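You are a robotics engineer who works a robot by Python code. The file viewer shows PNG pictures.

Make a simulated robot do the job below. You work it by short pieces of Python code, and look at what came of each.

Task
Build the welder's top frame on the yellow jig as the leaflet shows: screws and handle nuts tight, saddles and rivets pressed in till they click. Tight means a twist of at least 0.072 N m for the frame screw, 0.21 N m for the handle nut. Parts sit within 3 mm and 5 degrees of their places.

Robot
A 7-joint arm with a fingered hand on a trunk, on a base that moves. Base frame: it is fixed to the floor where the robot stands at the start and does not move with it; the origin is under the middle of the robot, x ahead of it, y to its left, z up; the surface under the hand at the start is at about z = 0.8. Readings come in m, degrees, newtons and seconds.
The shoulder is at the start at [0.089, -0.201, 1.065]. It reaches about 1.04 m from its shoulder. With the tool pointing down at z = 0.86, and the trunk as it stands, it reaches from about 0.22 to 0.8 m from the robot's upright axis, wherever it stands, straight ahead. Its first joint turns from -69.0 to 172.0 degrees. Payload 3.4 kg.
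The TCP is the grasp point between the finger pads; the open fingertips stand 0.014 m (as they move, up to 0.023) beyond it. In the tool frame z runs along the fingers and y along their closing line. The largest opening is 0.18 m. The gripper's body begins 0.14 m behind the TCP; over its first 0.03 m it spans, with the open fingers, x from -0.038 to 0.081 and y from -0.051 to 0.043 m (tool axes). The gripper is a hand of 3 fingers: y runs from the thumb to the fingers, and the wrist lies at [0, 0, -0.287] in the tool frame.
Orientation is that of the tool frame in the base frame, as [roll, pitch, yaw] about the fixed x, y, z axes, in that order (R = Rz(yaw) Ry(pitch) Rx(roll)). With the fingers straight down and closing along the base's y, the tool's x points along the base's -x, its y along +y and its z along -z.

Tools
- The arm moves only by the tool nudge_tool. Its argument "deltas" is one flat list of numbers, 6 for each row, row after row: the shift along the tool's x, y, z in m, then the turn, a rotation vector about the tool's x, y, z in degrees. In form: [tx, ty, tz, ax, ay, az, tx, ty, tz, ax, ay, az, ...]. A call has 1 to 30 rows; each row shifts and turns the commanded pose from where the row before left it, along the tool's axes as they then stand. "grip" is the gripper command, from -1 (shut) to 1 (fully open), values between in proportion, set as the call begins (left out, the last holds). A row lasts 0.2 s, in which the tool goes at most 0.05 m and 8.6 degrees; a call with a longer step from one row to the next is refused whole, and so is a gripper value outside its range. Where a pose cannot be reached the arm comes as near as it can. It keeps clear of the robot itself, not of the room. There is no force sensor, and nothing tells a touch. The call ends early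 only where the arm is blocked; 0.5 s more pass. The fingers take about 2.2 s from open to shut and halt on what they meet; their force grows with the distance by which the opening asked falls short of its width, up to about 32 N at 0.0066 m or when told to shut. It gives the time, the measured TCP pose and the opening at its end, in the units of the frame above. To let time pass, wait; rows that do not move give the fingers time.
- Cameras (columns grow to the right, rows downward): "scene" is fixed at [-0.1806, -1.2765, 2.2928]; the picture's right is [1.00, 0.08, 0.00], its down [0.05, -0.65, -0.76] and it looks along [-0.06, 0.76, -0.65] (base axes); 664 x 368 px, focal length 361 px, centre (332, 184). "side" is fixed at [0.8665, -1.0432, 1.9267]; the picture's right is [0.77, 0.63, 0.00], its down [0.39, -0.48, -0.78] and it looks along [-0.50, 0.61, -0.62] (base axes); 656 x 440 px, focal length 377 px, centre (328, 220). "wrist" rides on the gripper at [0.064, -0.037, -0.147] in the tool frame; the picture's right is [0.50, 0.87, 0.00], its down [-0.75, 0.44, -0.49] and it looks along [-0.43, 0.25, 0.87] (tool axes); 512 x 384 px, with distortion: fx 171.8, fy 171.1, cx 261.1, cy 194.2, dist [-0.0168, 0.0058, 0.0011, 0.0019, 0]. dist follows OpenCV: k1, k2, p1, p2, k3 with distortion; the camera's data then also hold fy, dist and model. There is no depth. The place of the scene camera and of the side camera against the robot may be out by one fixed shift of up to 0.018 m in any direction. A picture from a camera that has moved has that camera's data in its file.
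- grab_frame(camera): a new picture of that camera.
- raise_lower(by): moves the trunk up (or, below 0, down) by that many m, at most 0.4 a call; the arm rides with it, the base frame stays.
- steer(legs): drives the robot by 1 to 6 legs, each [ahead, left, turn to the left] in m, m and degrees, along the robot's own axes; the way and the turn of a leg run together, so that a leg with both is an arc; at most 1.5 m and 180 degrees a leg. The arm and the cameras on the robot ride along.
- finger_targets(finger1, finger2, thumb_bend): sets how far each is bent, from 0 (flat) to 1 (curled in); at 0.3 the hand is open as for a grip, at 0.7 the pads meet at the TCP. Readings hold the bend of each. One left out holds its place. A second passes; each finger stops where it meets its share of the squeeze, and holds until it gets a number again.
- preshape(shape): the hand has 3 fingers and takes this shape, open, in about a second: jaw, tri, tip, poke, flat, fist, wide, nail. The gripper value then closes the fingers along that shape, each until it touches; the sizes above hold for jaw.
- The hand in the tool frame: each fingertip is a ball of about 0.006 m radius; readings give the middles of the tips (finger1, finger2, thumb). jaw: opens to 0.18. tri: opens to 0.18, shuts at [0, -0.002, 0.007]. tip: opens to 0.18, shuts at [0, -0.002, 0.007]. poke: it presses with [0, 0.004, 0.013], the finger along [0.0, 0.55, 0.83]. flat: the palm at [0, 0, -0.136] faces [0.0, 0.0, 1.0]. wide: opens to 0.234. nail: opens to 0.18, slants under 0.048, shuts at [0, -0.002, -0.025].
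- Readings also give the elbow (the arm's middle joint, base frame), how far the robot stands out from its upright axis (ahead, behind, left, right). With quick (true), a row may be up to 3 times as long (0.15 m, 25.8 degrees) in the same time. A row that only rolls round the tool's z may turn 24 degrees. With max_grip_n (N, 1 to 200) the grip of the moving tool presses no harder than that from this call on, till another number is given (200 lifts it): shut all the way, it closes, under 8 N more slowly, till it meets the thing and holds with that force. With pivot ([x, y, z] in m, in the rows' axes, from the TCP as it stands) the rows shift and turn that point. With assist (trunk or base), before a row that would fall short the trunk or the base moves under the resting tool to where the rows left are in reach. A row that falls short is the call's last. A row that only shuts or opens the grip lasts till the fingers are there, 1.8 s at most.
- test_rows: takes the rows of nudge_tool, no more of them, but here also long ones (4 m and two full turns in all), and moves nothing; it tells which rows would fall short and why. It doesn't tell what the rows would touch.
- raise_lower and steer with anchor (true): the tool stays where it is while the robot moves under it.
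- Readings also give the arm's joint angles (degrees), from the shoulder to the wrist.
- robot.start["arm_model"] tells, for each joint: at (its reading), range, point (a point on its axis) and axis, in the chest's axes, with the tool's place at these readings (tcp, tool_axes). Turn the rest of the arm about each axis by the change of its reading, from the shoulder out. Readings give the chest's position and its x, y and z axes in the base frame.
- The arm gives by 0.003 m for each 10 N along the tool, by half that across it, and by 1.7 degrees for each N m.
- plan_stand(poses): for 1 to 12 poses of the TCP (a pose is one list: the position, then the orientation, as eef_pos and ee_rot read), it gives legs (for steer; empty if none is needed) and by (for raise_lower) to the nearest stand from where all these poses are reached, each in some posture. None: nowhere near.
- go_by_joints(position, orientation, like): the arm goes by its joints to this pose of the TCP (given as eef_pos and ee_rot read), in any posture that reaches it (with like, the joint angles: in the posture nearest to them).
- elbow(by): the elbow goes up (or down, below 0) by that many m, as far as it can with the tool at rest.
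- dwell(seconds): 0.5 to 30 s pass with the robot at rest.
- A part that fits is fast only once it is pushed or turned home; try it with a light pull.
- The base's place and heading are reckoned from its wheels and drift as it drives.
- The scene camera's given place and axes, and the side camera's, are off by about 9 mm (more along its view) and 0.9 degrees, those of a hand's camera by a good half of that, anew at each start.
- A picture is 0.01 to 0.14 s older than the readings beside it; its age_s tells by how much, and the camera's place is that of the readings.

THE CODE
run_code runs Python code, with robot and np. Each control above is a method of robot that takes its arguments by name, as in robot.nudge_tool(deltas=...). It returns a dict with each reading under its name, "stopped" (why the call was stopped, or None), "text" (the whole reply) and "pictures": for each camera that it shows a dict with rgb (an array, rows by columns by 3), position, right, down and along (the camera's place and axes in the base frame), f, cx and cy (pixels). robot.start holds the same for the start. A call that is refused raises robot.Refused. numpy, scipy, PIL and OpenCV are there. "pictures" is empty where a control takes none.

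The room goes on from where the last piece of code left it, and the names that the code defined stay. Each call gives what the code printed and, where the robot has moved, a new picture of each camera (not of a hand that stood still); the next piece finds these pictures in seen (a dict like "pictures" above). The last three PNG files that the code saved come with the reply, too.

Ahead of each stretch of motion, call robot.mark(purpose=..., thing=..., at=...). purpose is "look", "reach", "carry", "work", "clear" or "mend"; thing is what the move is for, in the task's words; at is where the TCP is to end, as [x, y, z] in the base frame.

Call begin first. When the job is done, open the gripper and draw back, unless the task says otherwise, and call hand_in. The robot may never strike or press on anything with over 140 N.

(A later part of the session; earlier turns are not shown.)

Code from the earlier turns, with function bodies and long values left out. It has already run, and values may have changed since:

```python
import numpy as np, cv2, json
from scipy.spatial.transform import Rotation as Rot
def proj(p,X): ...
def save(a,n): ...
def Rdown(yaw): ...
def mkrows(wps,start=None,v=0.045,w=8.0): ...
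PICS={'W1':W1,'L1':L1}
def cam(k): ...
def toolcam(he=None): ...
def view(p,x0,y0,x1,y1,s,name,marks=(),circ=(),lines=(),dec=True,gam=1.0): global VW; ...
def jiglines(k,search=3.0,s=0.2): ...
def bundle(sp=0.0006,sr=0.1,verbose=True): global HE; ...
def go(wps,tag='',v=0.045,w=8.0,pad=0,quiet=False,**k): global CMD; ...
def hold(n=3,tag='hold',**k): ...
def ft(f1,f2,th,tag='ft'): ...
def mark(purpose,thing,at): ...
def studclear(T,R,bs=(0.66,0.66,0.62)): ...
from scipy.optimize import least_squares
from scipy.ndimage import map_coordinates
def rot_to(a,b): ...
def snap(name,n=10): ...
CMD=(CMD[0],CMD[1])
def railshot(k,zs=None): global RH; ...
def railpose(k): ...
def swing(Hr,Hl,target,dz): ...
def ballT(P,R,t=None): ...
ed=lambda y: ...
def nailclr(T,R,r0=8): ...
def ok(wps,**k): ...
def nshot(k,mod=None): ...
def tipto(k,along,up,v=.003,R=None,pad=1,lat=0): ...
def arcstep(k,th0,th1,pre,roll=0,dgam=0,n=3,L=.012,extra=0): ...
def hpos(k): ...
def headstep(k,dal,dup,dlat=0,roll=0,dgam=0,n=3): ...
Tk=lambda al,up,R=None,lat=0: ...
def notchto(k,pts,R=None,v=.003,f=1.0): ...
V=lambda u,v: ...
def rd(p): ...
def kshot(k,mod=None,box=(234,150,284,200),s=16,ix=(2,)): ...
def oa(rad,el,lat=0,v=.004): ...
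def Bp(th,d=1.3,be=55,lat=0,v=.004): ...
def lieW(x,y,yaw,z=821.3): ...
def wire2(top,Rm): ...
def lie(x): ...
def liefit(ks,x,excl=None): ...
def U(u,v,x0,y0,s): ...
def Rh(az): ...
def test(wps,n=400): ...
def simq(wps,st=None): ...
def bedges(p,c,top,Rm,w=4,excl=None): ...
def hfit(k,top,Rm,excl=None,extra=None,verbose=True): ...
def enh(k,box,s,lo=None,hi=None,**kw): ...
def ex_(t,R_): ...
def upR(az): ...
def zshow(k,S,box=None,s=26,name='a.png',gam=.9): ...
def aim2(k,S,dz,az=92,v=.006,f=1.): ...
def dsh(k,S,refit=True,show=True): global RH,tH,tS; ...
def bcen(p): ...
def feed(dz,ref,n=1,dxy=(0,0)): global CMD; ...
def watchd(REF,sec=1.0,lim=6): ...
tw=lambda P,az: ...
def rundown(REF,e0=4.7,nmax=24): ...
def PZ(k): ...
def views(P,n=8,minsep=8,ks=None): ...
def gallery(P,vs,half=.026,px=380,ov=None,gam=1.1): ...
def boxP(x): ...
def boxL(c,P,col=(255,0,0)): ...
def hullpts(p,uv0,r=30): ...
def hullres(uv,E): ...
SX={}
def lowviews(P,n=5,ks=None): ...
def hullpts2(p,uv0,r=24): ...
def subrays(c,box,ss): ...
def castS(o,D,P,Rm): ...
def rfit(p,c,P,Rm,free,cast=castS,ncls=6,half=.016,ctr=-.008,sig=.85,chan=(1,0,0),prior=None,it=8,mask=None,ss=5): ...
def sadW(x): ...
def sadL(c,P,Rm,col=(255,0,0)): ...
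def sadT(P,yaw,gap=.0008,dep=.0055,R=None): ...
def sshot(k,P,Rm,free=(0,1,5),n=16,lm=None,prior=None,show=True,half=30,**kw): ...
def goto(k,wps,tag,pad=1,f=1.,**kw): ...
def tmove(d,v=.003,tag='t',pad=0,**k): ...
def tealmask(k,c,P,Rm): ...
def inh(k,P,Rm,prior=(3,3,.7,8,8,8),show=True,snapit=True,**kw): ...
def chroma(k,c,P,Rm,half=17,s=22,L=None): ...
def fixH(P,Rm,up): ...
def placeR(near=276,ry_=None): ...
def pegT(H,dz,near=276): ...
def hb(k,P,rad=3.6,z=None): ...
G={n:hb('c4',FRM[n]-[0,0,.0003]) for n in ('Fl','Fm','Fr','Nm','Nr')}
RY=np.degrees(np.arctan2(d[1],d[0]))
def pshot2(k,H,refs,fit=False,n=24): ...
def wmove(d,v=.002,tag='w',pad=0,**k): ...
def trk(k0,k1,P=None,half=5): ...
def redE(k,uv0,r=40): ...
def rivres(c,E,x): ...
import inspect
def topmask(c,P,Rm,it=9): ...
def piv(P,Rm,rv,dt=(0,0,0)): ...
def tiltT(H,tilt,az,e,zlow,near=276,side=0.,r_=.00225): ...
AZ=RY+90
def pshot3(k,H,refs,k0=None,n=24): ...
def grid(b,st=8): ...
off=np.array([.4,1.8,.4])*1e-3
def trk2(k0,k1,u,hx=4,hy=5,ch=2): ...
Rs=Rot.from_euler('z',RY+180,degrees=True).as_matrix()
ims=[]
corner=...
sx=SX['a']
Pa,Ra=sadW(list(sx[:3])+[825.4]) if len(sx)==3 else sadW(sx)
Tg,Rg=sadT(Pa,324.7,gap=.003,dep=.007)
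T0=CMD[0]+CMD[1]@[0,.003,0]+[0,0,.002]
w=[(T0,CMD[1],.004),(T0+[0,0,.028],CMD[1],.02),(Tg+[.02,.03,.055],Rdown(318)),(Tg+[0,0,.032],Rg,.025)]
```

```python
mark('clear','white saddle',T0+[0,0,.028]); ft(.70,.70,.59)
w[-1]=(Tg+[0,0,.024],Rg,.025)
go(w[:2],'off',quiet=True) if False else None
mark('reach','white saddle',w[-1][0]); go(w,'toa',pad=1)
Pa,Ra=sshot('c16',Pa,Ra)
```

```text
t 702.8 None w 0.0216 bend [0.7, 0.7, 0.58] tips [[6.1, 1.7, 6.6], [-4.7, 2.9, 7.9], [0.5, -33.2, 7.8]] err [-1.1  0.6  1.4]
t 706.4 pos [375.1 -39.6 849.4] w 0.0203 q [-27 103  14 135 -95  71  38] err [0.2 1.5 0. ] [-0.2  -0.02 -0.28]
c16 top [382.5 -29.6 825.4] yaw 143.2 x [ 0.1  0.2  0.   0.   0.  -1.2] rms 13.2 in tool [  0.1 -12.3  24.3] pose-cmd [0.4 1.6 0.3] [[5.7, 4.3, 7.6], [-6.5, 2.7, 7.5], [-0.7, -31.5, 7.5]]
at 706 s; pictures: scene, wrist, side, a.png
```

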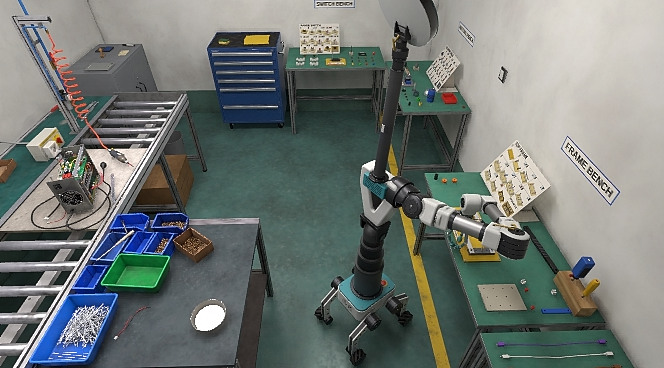

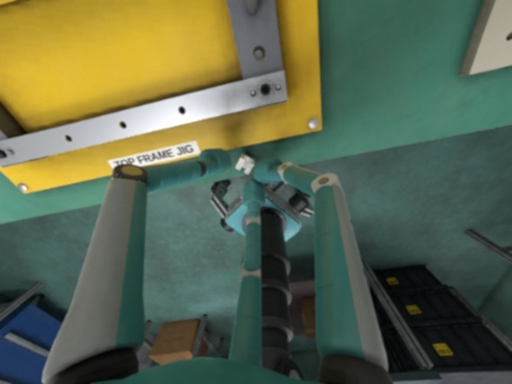

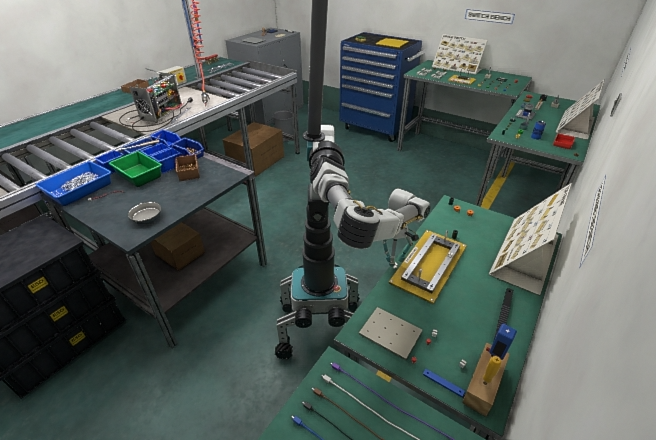

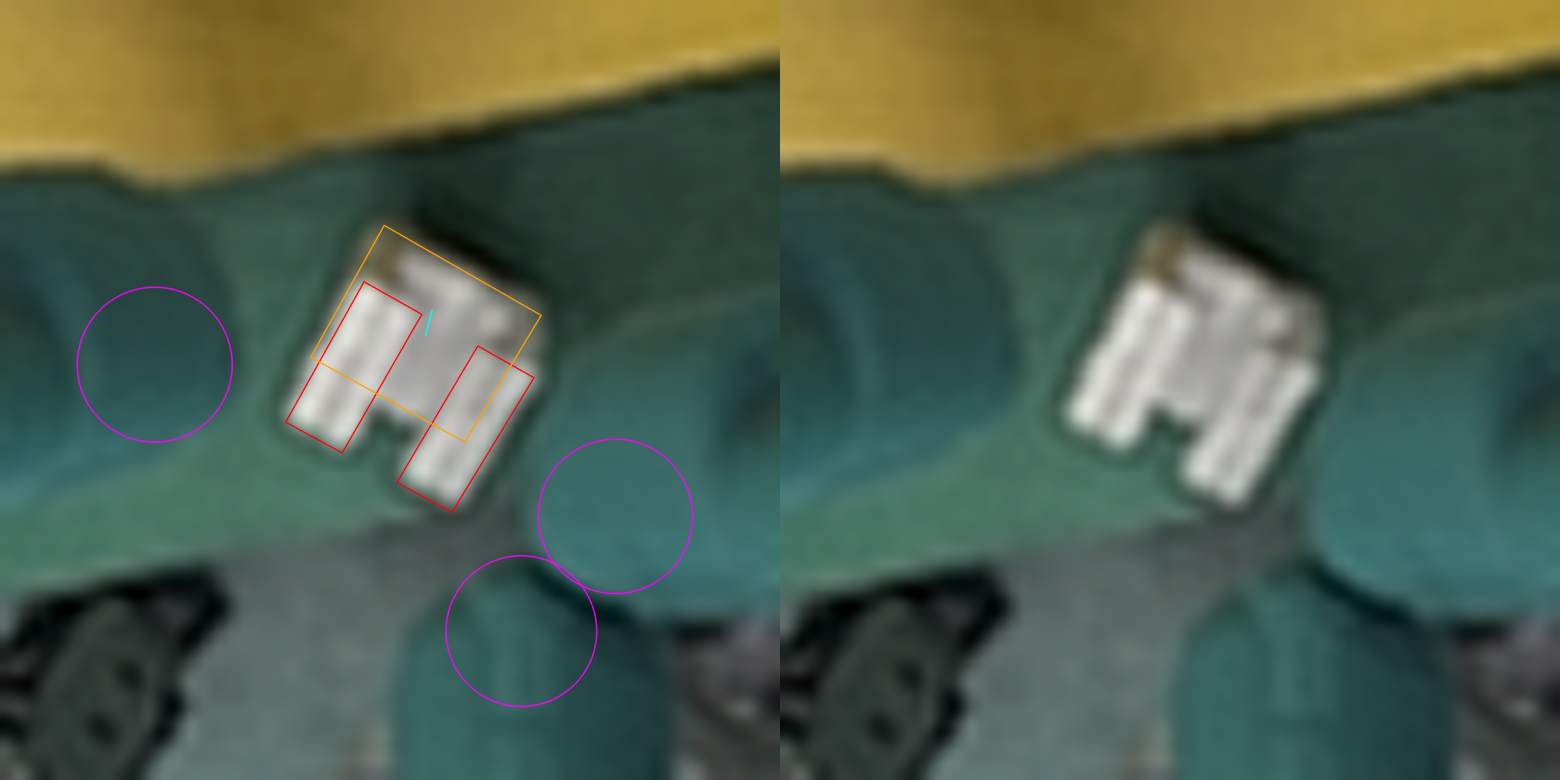

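```python
SX['a'][:3]=[Pa[0]*1e3,Pa[1]*1e3,143.2]
def graspT(P,R,y,z=0.,x=-.3): return P-R@(np.array([x,y,z])*1e-3),R
Rg=Rdown(323.6)
w=[graspT(Pa,Rg,-13.4,12)+(.012,),graspT(Pa,Rg,-13.0,0)+(.006,)]
mark('reach','white saddle',w[-1][0]); goto('c16',w,'down',pad=1)
Pa2,Ra2=sshot('c17',Pa,Ra)
```

```text
t 707.9 pos [374.8 -38.8 824.7] w 0.0203 q [-33 105  15 134 -97  66  40] err [ 0.1  3.  -0.4] [-0.42 -0.03  0.04]
c17 top [382.5 -29.6 825.4] yaw 143.8 x [-0.1  0.   0.   0.   0.   0.5] rms 15.8 in tool [  0.2 -12.1  -0.1] pose-cmd [0.7 2.5 0.2] [[5.7, 4.3, 7.6], [-6.5, 2.7, 7.5], [-0.7, -31.5, 7.5]]
at 708 s; pictures: scene, wrist, side, a.png
```

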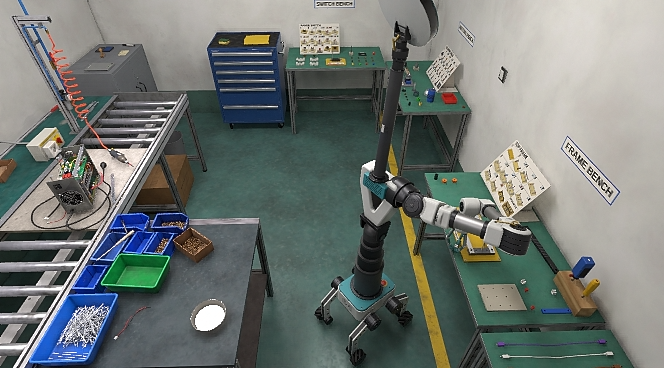

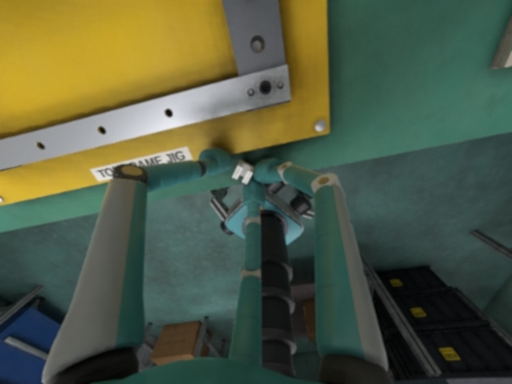

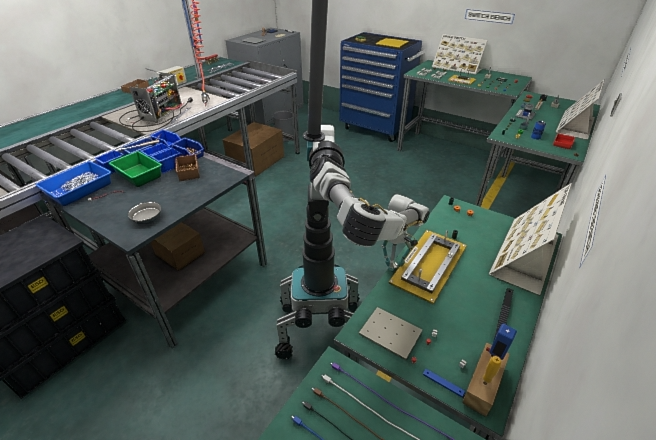

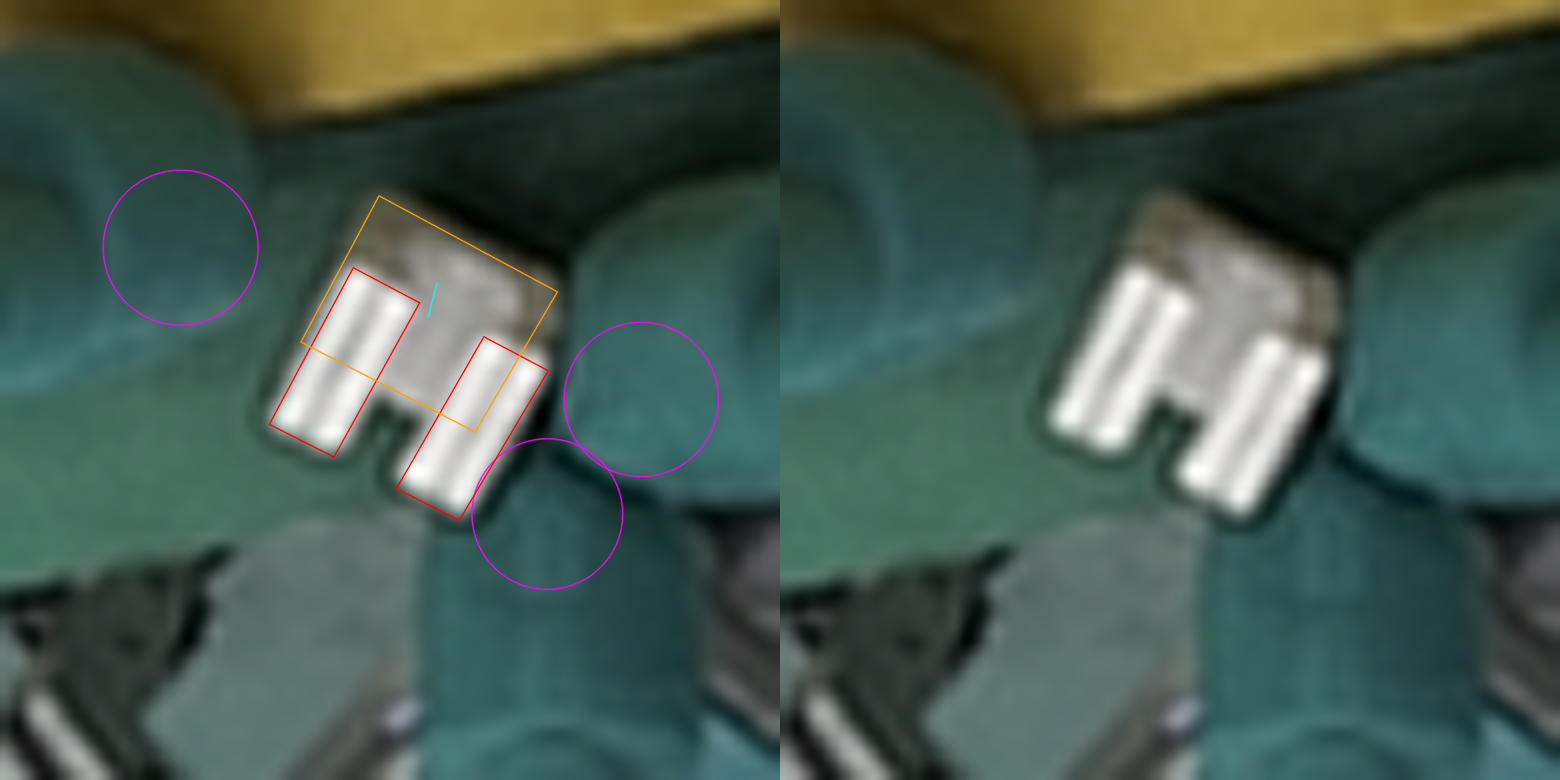

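```python
tmove([.4,-1.3,0],v=.002,quiet=True,max_grip_n=5)
snap('c18',12); c=toolcam(); T,R=PZ('c17'); p0=R.T@(Pa2-T); r0=R.T@Ra2
p1,r1,o=rfit(PICS['c18'],dict(c),p0,r0,(0,1,5)); print('before closing',np.round(p1*1e3,1),np.round(np.degrees(r1[:2,2]),1))
ft(.70,.70,.67); hold(2)
pH,rH=inh('c19',p1+[0,.002,0],r1)
```

```text
before closing [  0.1 -12.2  -0.1] [0.1 0.1]
t 709.6 None w 0.0113 bend [0.69, 0.7, 0.65] tips [[5.6, 5.7, 8.1], [-6.2, 4.3, 6.6], [0.1, -21.1, 8.9]] err [-0.4  3.3  0.6]
t 710.2 w 0.0109 tips [[6.2, 4.1, 8.2], [-5.9, 3.9, 6.8], [0.2, -20.2, 7.7]] err [-0.4  3.3  0.6]
c19 top [ 0.2 -8.8 -0.2] up [3.  3.3] yaw 0.1 peg [ -1.1 -10.2  24.1] sd [0.3 0.2 0.6 1.5 0.7 0.8] rms 13.4 [[6.2, 4.1, 8.2], [-5.9, 3.9, 6.8], [0.2, -20.2, 7.7]]
at 710 s; pictures: scene, wrist, side, a.png
```

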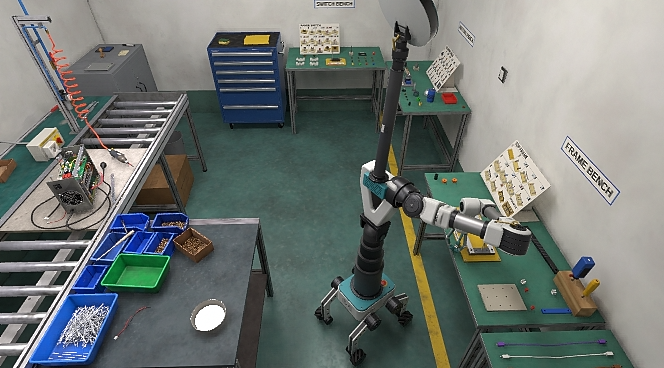

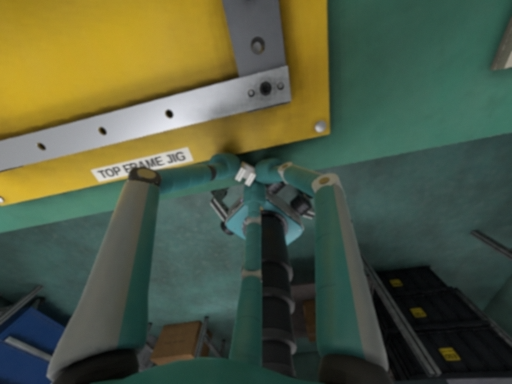

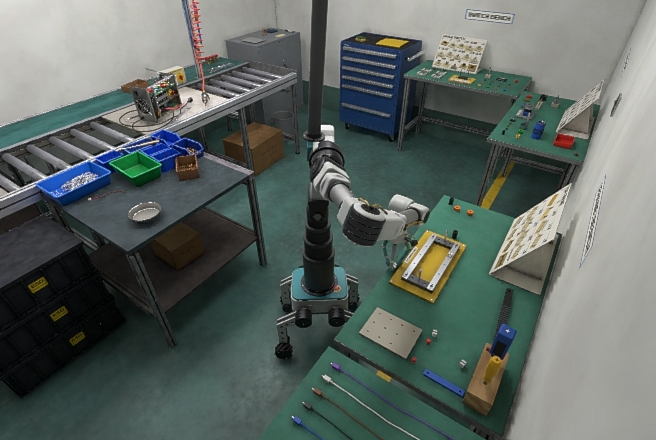

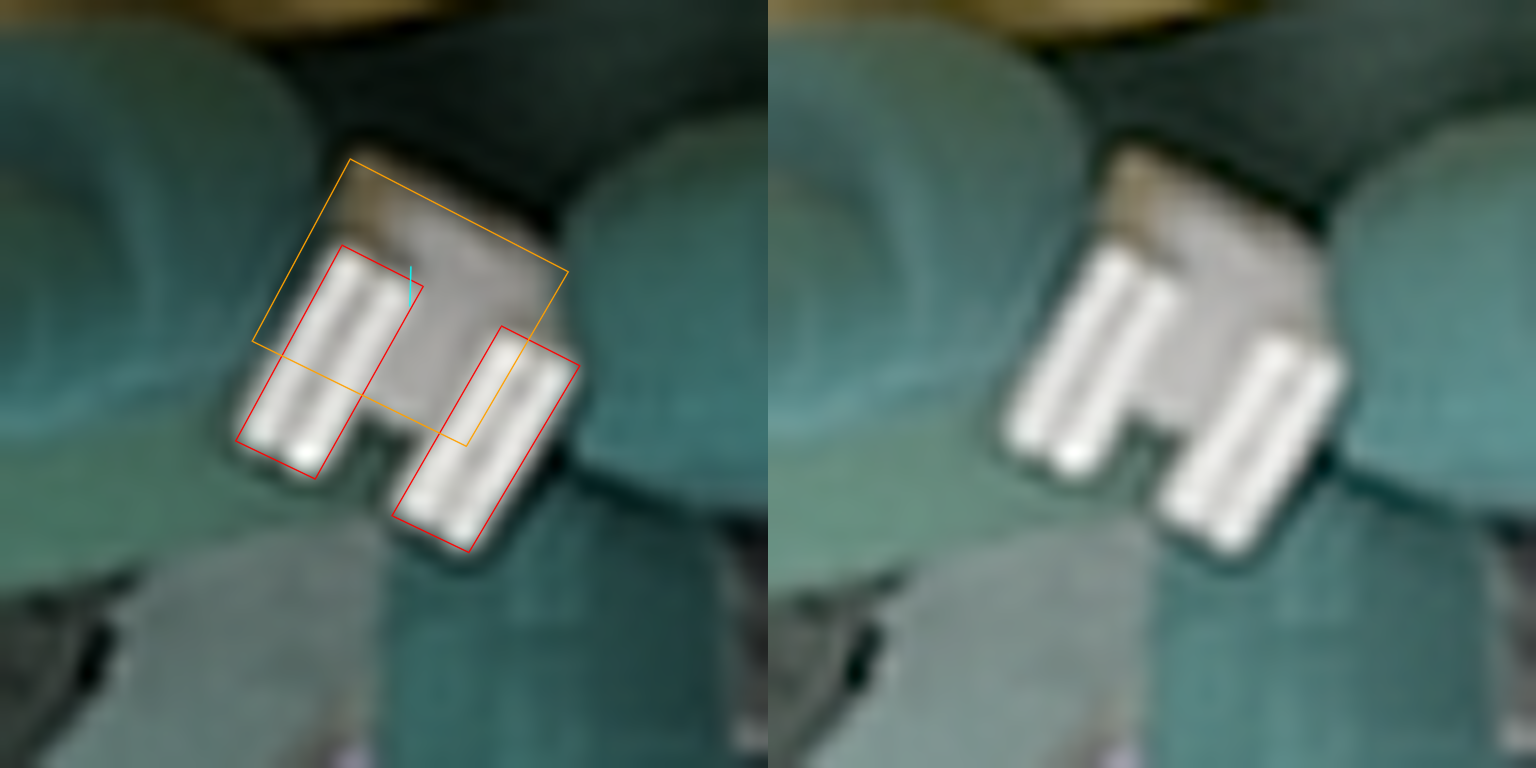

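```python
for k in ['c17','c18']: pb,rb=inh(k,p1,r1,snapit=False,show=False)
pH,rH=inh('c19',pH,rH,snapit=False,show=False)
u0=proj(c,p1)
def corners(P,Rm): return {'topL':P+Rm@[.0035,.005,0]*1,'topR':P+Rm@[0,-.005,0],'baseL':P+Rm@[-.007,-.007,-.0166],'far':P+Rm@[.007,0,-.014],'edge':P+Rm@[-.007,0,-.0166]}
print(np.round(r1,2))
for n_,X in corners(p1,r1).items():
    u=proj(c,X); print(n_,np.round(u,1),trk2('c18','c19',u,2.5,2.5,ch=0),np.round(proj(c,corners(pH,rH)[n_])-u,2))
box=(222,150,270,198)
save(np.hstack([view(PICS[k],*box,19,None,gam=.6,lines=grid(box,4)) for k in ['c18','c19']]),'a.png')
```

```text
c17 top [  0.4 -12.1  -0. ] up [2.3 0.8] yaw -0.5 peg [ -0.6 -12.5  24.4] sd [0.3 0.2 0.6 1.2 0.7 0.7] rms 15.2 [[6.2, 4.1, 8.2], [-5.9, 3.9, 6.8], [0.2, -20.2, 7.7]]
c18 top [  0.4 -12.3  -0.1] up [2.4 0.6] yaw -1.0 peg [ -0.6 -12.5  24.3] sd [0.3 0.2 0.6 1.1 0.7 0.7] rms 12.5 [[6.2, 4.1, 8.2], [-5.9, 3.9, 6.8], [0.2, -20.2, 7.7]]
c19 top [ 0.2 -8.8 -0.4] up [3.  3.4] yaw 0.2 peg [ -1.1 -10.2  23.9] sd [0.2 0.2 0.6 1.5 0.7 0.8] rms 13.0 [[6.2, 4.1, 8.2], [-5.9, 3.9, 6.8], [0.2, -20.2, 7.7]]
[[-1.  0.  0.]
 [ 0.  1.  0.]
 [-0.  0. -1.]]
topL [244.8 180.3] [2.96 1.74] [3.14 1.66]
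topR [237.  172.6] [2.9  2.36] [3.28 1.82]
baseL [240.3 160. ] [2.89 1.43] [1.92 1.92]
far [240.1 175.2] [2.93 2.1 ] [1.9  1.89]
edge [246.4 163.2] [-0.05  0.04] [1.86 1.81]
at 710 s; pictures: a.png
```

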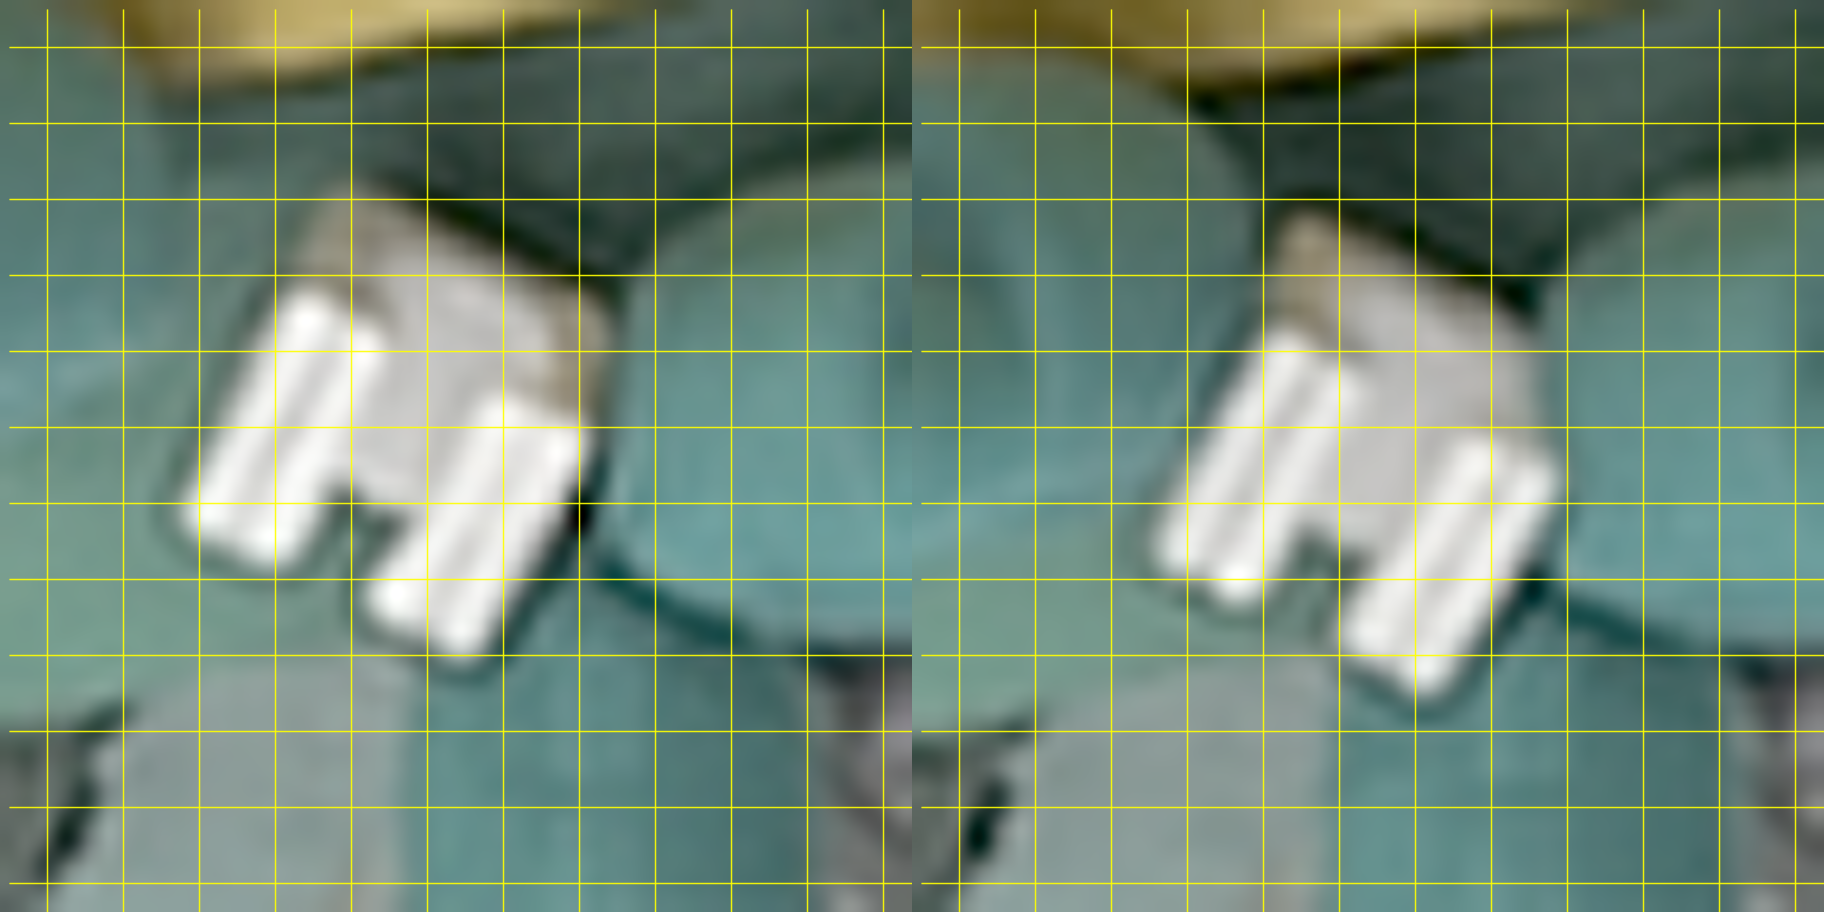

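```python
pH,rH=fixH(np.array([-.0001,-.0087,-.0003]),Rot.from_euler('z',.7,degrees=True).as_matrix()@r1,(0.5,2.3)); print(np.round((pH-rH[:,2]*.0244)*1e3,1))
for k in ['c19']: jiglines(k)
bundle(verbose=False)
G.setdefault('Nl',np.array([.4312,.1383,.8302]))
for k in ['c16','c17','c19','c15','c3','c0']:
    out={}
    for n_ in ['Nl','Nm','Nr','Fm','Fr']:
        try:
            X=hb(k,G[n_]-[0,0,.0003])
            if X is not None: out[n_]=np.round((X-G[n_])[:2]*1e3,1).tolist()
        except Exception as e: pass
    print(k,out)
print({n_:np.round(v*1e3,1) for n_,v in G.items()})
Tn,Rn=tiltT(G['Nl'],16,AZ,-1.5,3.5)
w=[(CMD[0]+[0,0,.012],CMD[1],.008),(CMD[0]+[0,0.005,.042],CMD[1],.02),(Tn+[-.004,-.015,.025],Rn),(Tn+[0,0,.012],Rn,.02),(Tn,Rn,.008)]
print(ok(w)); simq(w); print(studclear(Tn,Rn))
```

```text
[-0.3 -9.7 24.1]
c16 {'Nl': [-0.1, -0.8], 'Nm': [0.3, -0.4], 'Nr': [0.4, -0.2]}
c17 {'Nl': [-0.1, -0.5], 'Nm': [0.2, -0.2], 'Nr': [0.2, -0.0]}
c19 {'Nl': [0.0, 0.6], 'Nm': [0.4, 0.6], 'Nr': [0.4, 0.5]}
c15 {'Nl': [-6.3, -6.4], 'Nm': [-0.7, -0.7], 'Nr': [-0.5, -0.5], 'Fm': [-0.8, 0.0], 'Fr': [-0.3, -0.2]}
c3 {'Nl': [1.2, -2.8], 'Nm': [-15.3, 3.7], 'Nr': [-17.1, 4.0], 'Fm': [0.5, -1.4], 'Fr': [0.9, -1.0]}
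c0 {'Nl': [-0.6, -1.5], 'Nm': [-14.2, -0.8], 'Nr': [-9.7, -9.0], 'Fr': [-0.9, -0.7]}
{'Fl': array([535.2, 148.9, 830.2]), 'Fm': array([540.9,  88.9, 830.2]), 'Fr': array([546.7,  29.2, 830.2]), 'Nm': array([436.9,  78.3, 830.2]), 'Nr': array([442.8,  18.4, 830.2]), 'Nl': array([431.1, 138.3, 830.2])}
True
[376 -41 837] [-30 103  15 133 -96  68  38] e 0.0000 elbow [ 0.42 -0.37  1.26] min z 1.26 wrist [ 0.38 -0.04  1.12]
[376 -36 867] [-26 103  16 134 -92  72  37] e 0.0000 elbow [ 0.42 -0.37  1.26] min z 1.26 wrist [ 0.38 -0.04  1.15]
[414 122 880] [-48 140  38 123 -91  59 109] e 0.0000 elbow [ 0.46 -0.15  1.37] min z 1.29 wrist [0.35 0.12 1.16]
[418 137 867] [-50 142  39 120 -92  58 110] e 0.0000 elbow [ 0.46 -0.13  1.36] min z 1.36 wrist [0.35 0.13 1.15]
[418 137 855] [-52 143  38 120 -93  57 111] e 0.0000 elbow [ 0.47 -0.12  1.36] min z 1.36 wrist [0.35 0.13 1.13]
[[np.float64(186.4), np.float64(221.8), np.float64(199.4)], [np.float64(114.5), np.float64(95.2), np.float64(81.6)]]
at 710 s; pictures: scene, wrist, side
```

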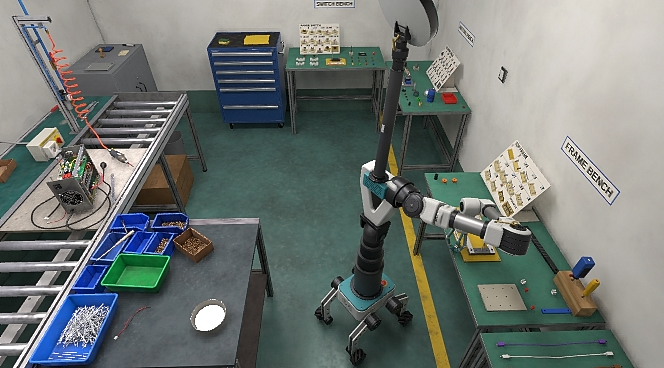

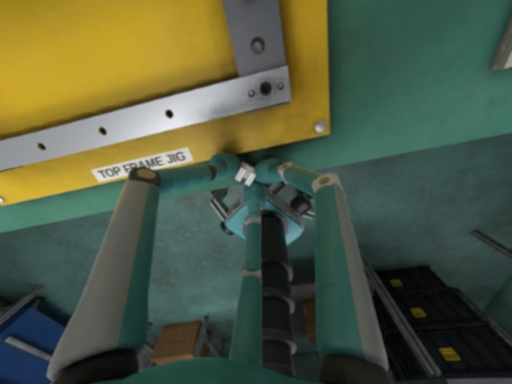

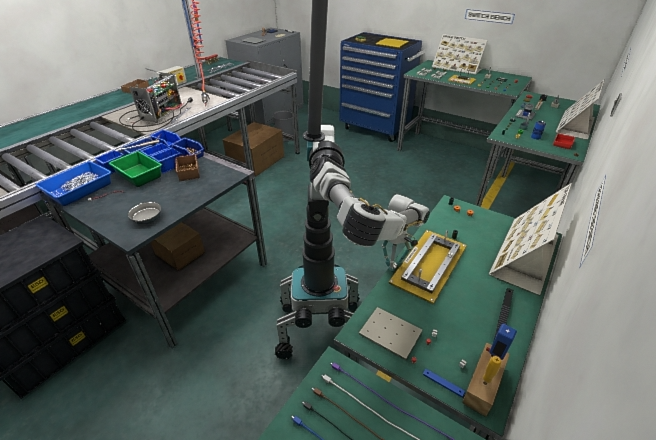

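```python
G['Nl']=np.array([.4309,.13815,.8302]); Tn,Rn=tiltT(G['Nl'],16,AZ,-1.5,3.5); Tn=Tn-off
w=[(CMD[0]+[0,0,.012],CMD[1],.008),(CMD[0]+[0,0.005,.042],CMD[1],.02),(Tn+[-.004,-.015,.025],Rn),(Tn+[0,0,.012],Rn,.02),(Tn,Rn,.008)]
mark('carry','white saddle',Tn); go(w,'toNl',pad=1)
Hh=pshot3('c20',G['Nl'],['Nm','Nr'],'c19')
```

```text
t 714.6 pos [416.7 137.6 854.8] w 0.0106 q [-51 143  38 122 -94  58 113] err [-0.3  2.7 -0.2] [ 0.17 -0.44 -0.08]
c20 t 714.6 ref [[0.2, 0.1], [0.1, 0.4]] peg-hole [ 0.9 -0.1  3.4] lean [-16.1  -1.6] yaw -0.1 pose-cmd [-0.2  1.6 -0.4] [[5.5, 3.8, 8.0], [-5.9, 3.9, 6.8], [0.2, -20.2, 7.7]]
  e -0.86 side 0.19 zlow 2.76 tilt 16.4 shift px [0.1  0.01]
at 715 s; pictures: scene, wrist, side, a.png
```

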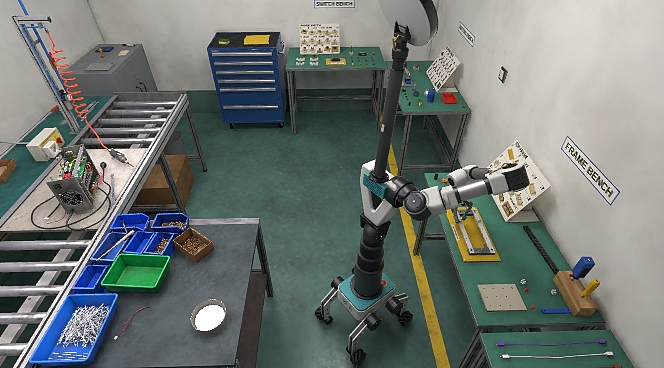

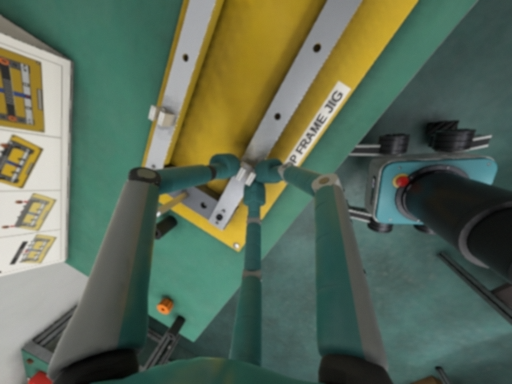

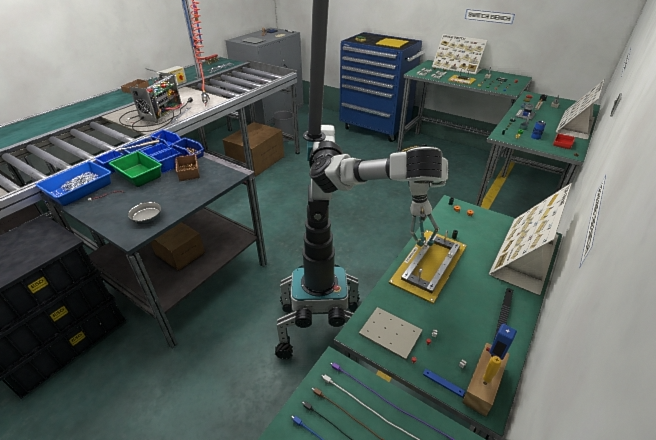

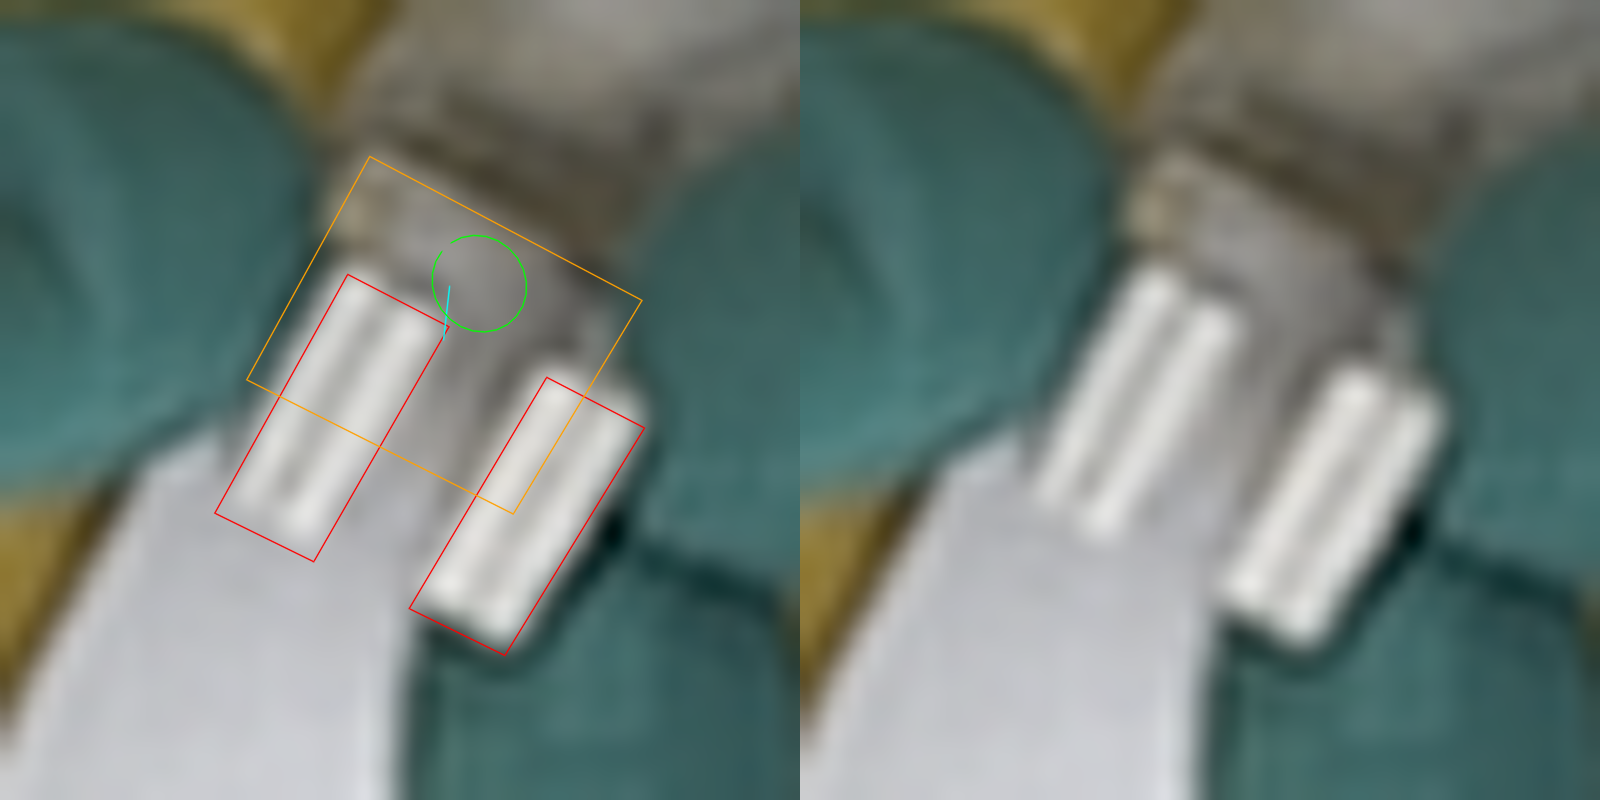

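```python
w=[tiltT(Hh,16,AZ,-1.3,-1.5,side=-.3)+(.0025,),tiltT(Hh,16,AZ,.9,-2.4,side=-.3)+(.001,)]
mark('carry','white saddle',w[-1][0]); goto('c20',w,'dip',pad=1)
Hh=pshot3('c21',G['Nl'],['Nm','Nr'],'c20')
```

```text
t 716.2 pos [416.  136.9 850.1] w 0.01 q [-52 143  38 121 -94  58 113] err [0.7 1.7 0.2] [ 0.07 -0.24 -0.15]
c21 t 716.2 ref [[-0.1, -0.1], [-0.1, 0.2]] peg-hole [-0.1  0.2 -0.9] lean [-15.5  -1.5] yaw -0.1 pose-cmd [0.4 1.5 0.5] [[5.5, 3.8, 8.0], [-5.2, 1.2, 7.1], [0.9, -20.0, 9.4]]
  e 0.04 side -0.20 zlow -1.54 tilt 15.8 shift px [-0.47  0.06]
at 716 s; pictures: scene, wrist, side, a.png
```

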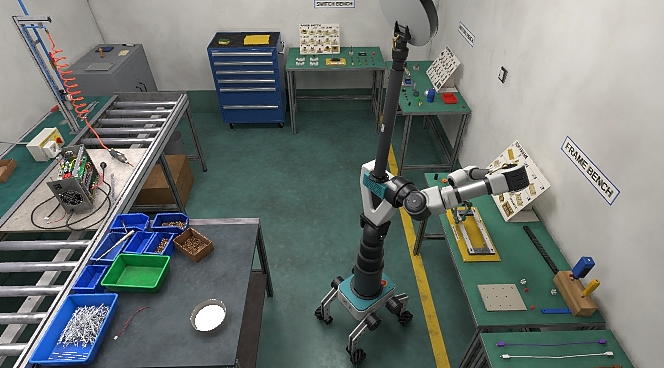

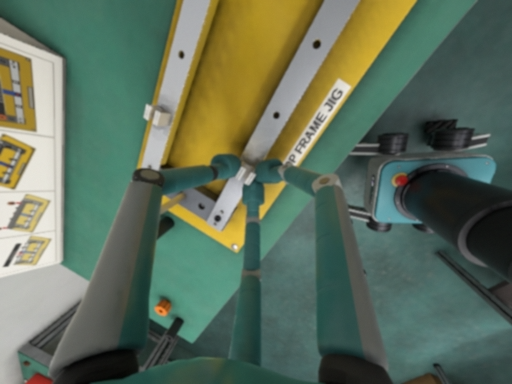

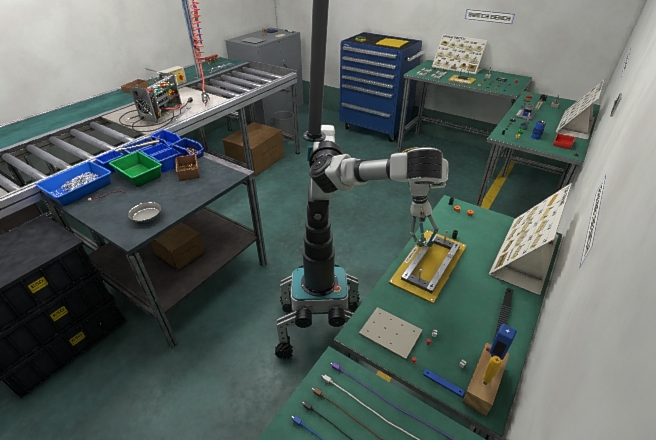

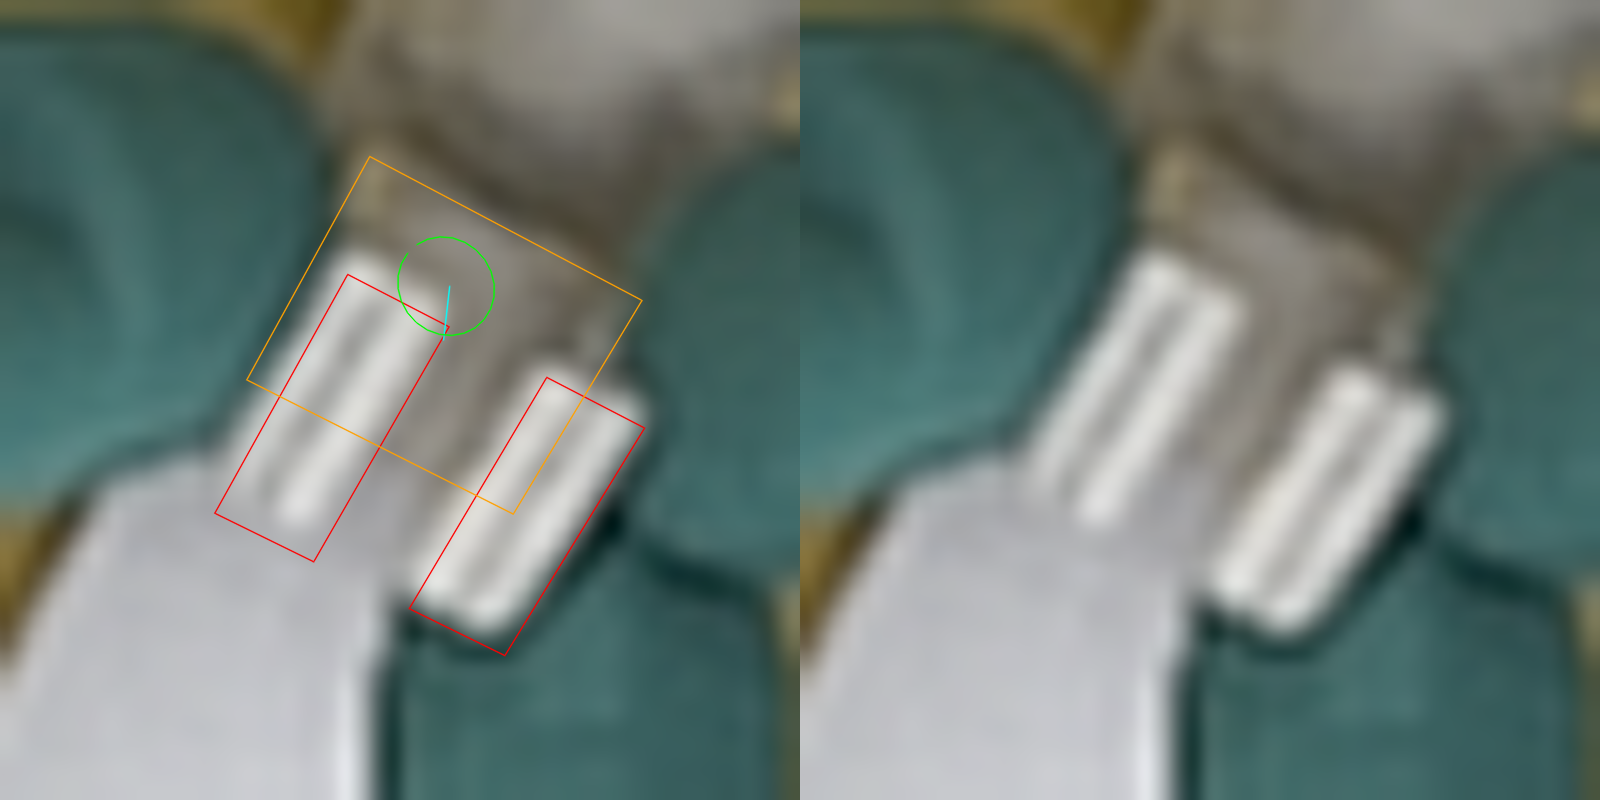

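```python
T,R=PZ('c21'); dR=CMD[1]@R.T; off=np.array([0,1.6,0])*1e-3
w=[tiltT(Hh,8,AZ,-.2,-3.0,side=-.3),tiltT(Hh,0,AZ,-.2,-4.5,side=-.3)]
mark('work','white saddle',w[-1][0]); go([(a-off,dR@b) for a,b in w],'up',v=.002,w=4,pad=1)
Hh=pshot3('c22',G['Nl'],['Nm','Nr'],'c21')
```

```text
t 717.6 pos [423.3 137.9 851.3] w 0.01 q [-56 134  39 110 -75  59  86] err [1.  2.1 1.2] [ 0.15 -0.02 -0.27]
c22 t 717.6 ref [[-0.3, 0.1], [-0.1, 0.2]] peg-hole [ 0.8  0.3 -3.8] lean [0.2 0. ] yaw -0.0 pose-cmd [0.6 1.8 0.7] [[6.5, 5.7, 8.2], [-5.0, 2.6, 6.2], [0.9, -20.0, 9.4]]
  e -0.80 side -0.20 zlow -3.81 tilt 0.2 shift px [0.42 0.31]
at 718 s; pictures: scene, wrist, side, a.png
```

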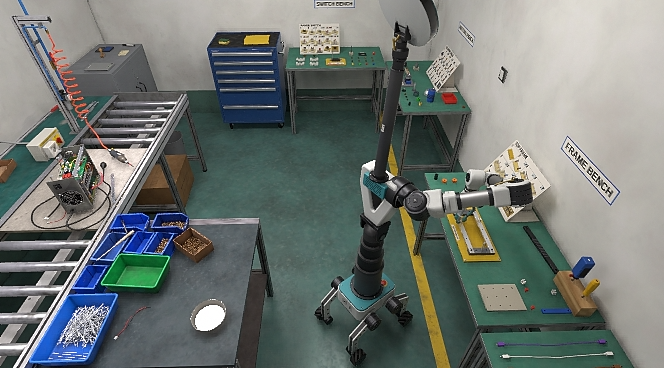

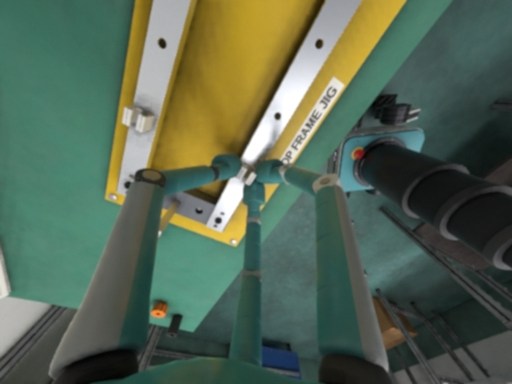

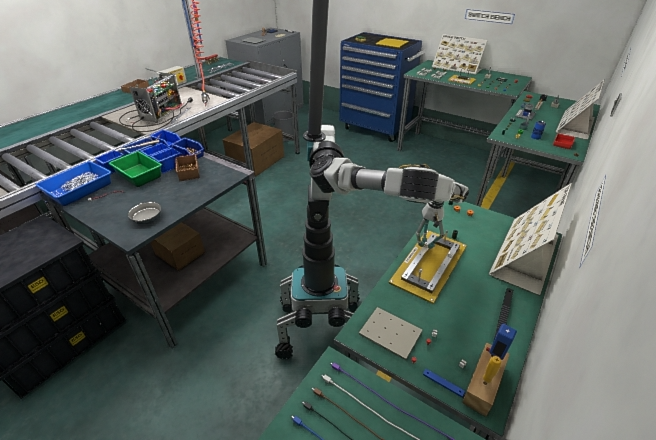

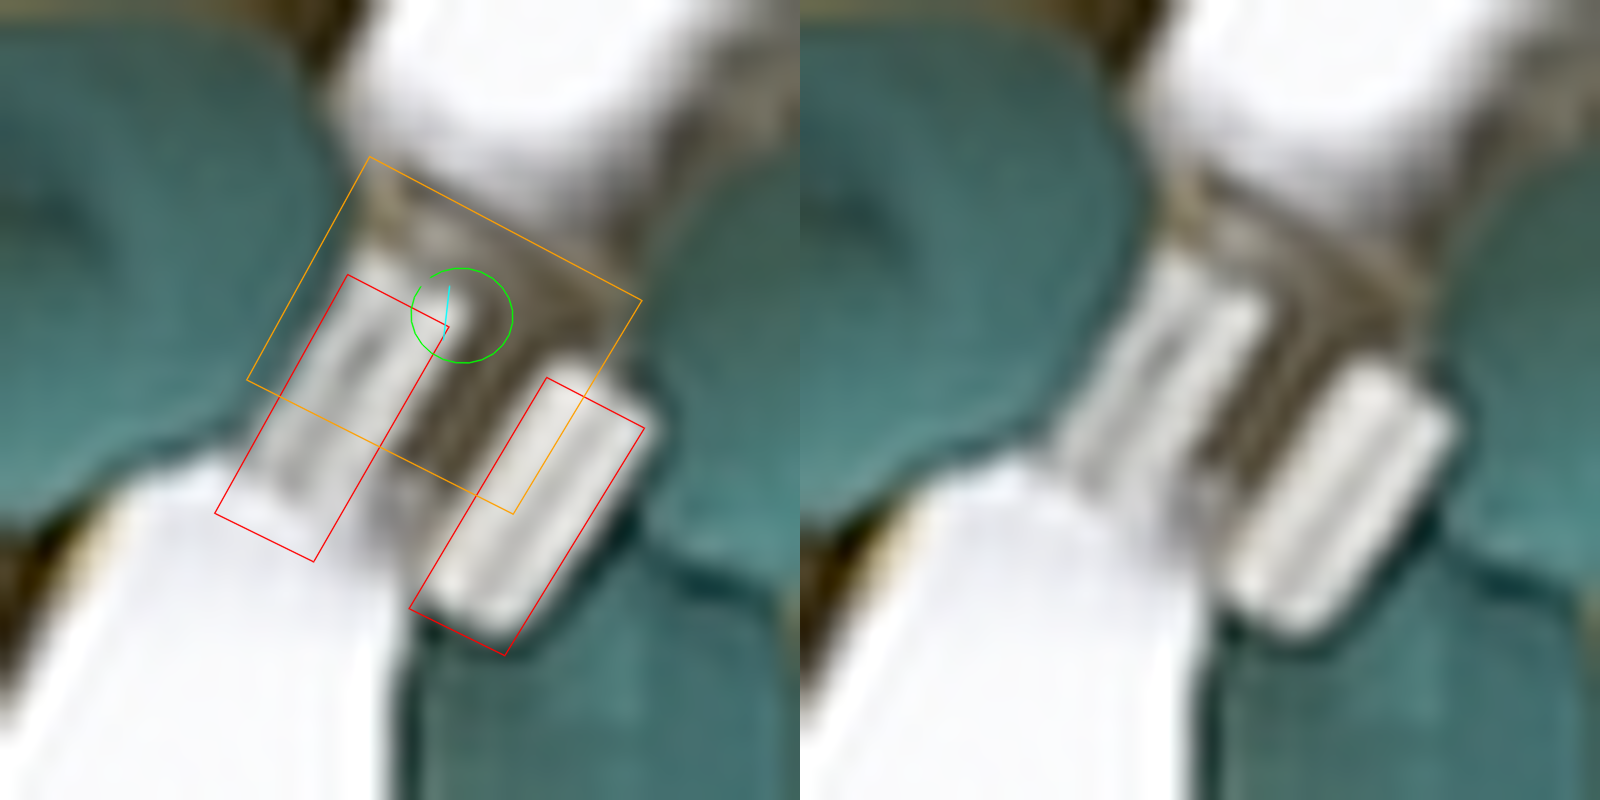

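```python
def sadyaw(k,P,Rm,xr=.0045,ch=2):
    """heading of the two top strips against the model's, deg (world, ccw from above), by the sharpest cross profile"""
    c=cam(k); I=PICS[k]['f32'][...,ch]; res=[]
    xs=np.arange(-xr,xr+1e-6,.0003)
    for y0,y1 in ((-.0075,-.001),(.001,.0075)):
        ys=np.arange(y0,y1,.0002); sc=[]; A=np.arange(-12,12.1,.5)
        for a in A:
            X,Y=np.meshgrid(xs,ys); Q=P+np.stack([X,Y+X*np.tan(np.radians(a)),0*X],-1).reshape(-1,3)@Rm.T; uv=proj(c,Q)
            v=map_coordinates(I,[uv[:,1],uv[:,0]],order=3).reshape(X.shape); g_=np.gradient(v,axis=0); sc.append((g_.mean(1)**2).sum())
        res.append(A[np.argmax(sc)])
    return res
for k in ['c20','c21','c22']:
    T,R=PZ(k); print(k,sadyaw(k,T+R@pH,R@rH))
for k in ['c12','c14','c15']:
    Hk=G['Fl']+np.r_[(hb(k,G['Fm']-[0,0,.0003])-G['Fm'])[:2],0]; print(k,sadyaw(k,Hk+[0,0,.0166],Rs))
print('c18',sadyaw('c17',Pa2,Ra2)); 
Pd,Rd,o=rfit(PICS['c22'],cam('c22'),G['Fl']+[-.0005,0,.0166],Rs,(0,1,2,5)); print(np.round(Pd*1e3,1),o['x'],o['rms'])
u=proj(cam('c22'),Pd); box=(int(u[0])-24,int(u[1])-24,int(u[0])+24,int(u[1])+24)
save(np.hstack([view(PICS['c22'],*box,18,None,lines=sadL(cam('c22'),G['Fl']+[-.0005,0,.0166],Rs)),view(PICS['c22'],*box,18,None)]),'a.png')
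```

```text
c20 [np.float64(0.5), np.float64(1.5)]
c21 [np.float64(-1.5), np.float64(-2.5)]
c22 [np.float64(1.5), np.float64(0.0)]
c12 [np.float64(-2.5), np.float64(0.5)]
c14 [np.float64(1.0), np.float64(1.0)]
c15 [np.float64(1.0), np.float64(1.0)]
c18 [np.float64(2.0), np.float64(-1.5)]
[531.4 146.  853.1] [ 2.56003867 -3.53381975  6.29176889  0.          0.          0.39101586] 13.884933730576419
at 718 s; pictures: a.png
```

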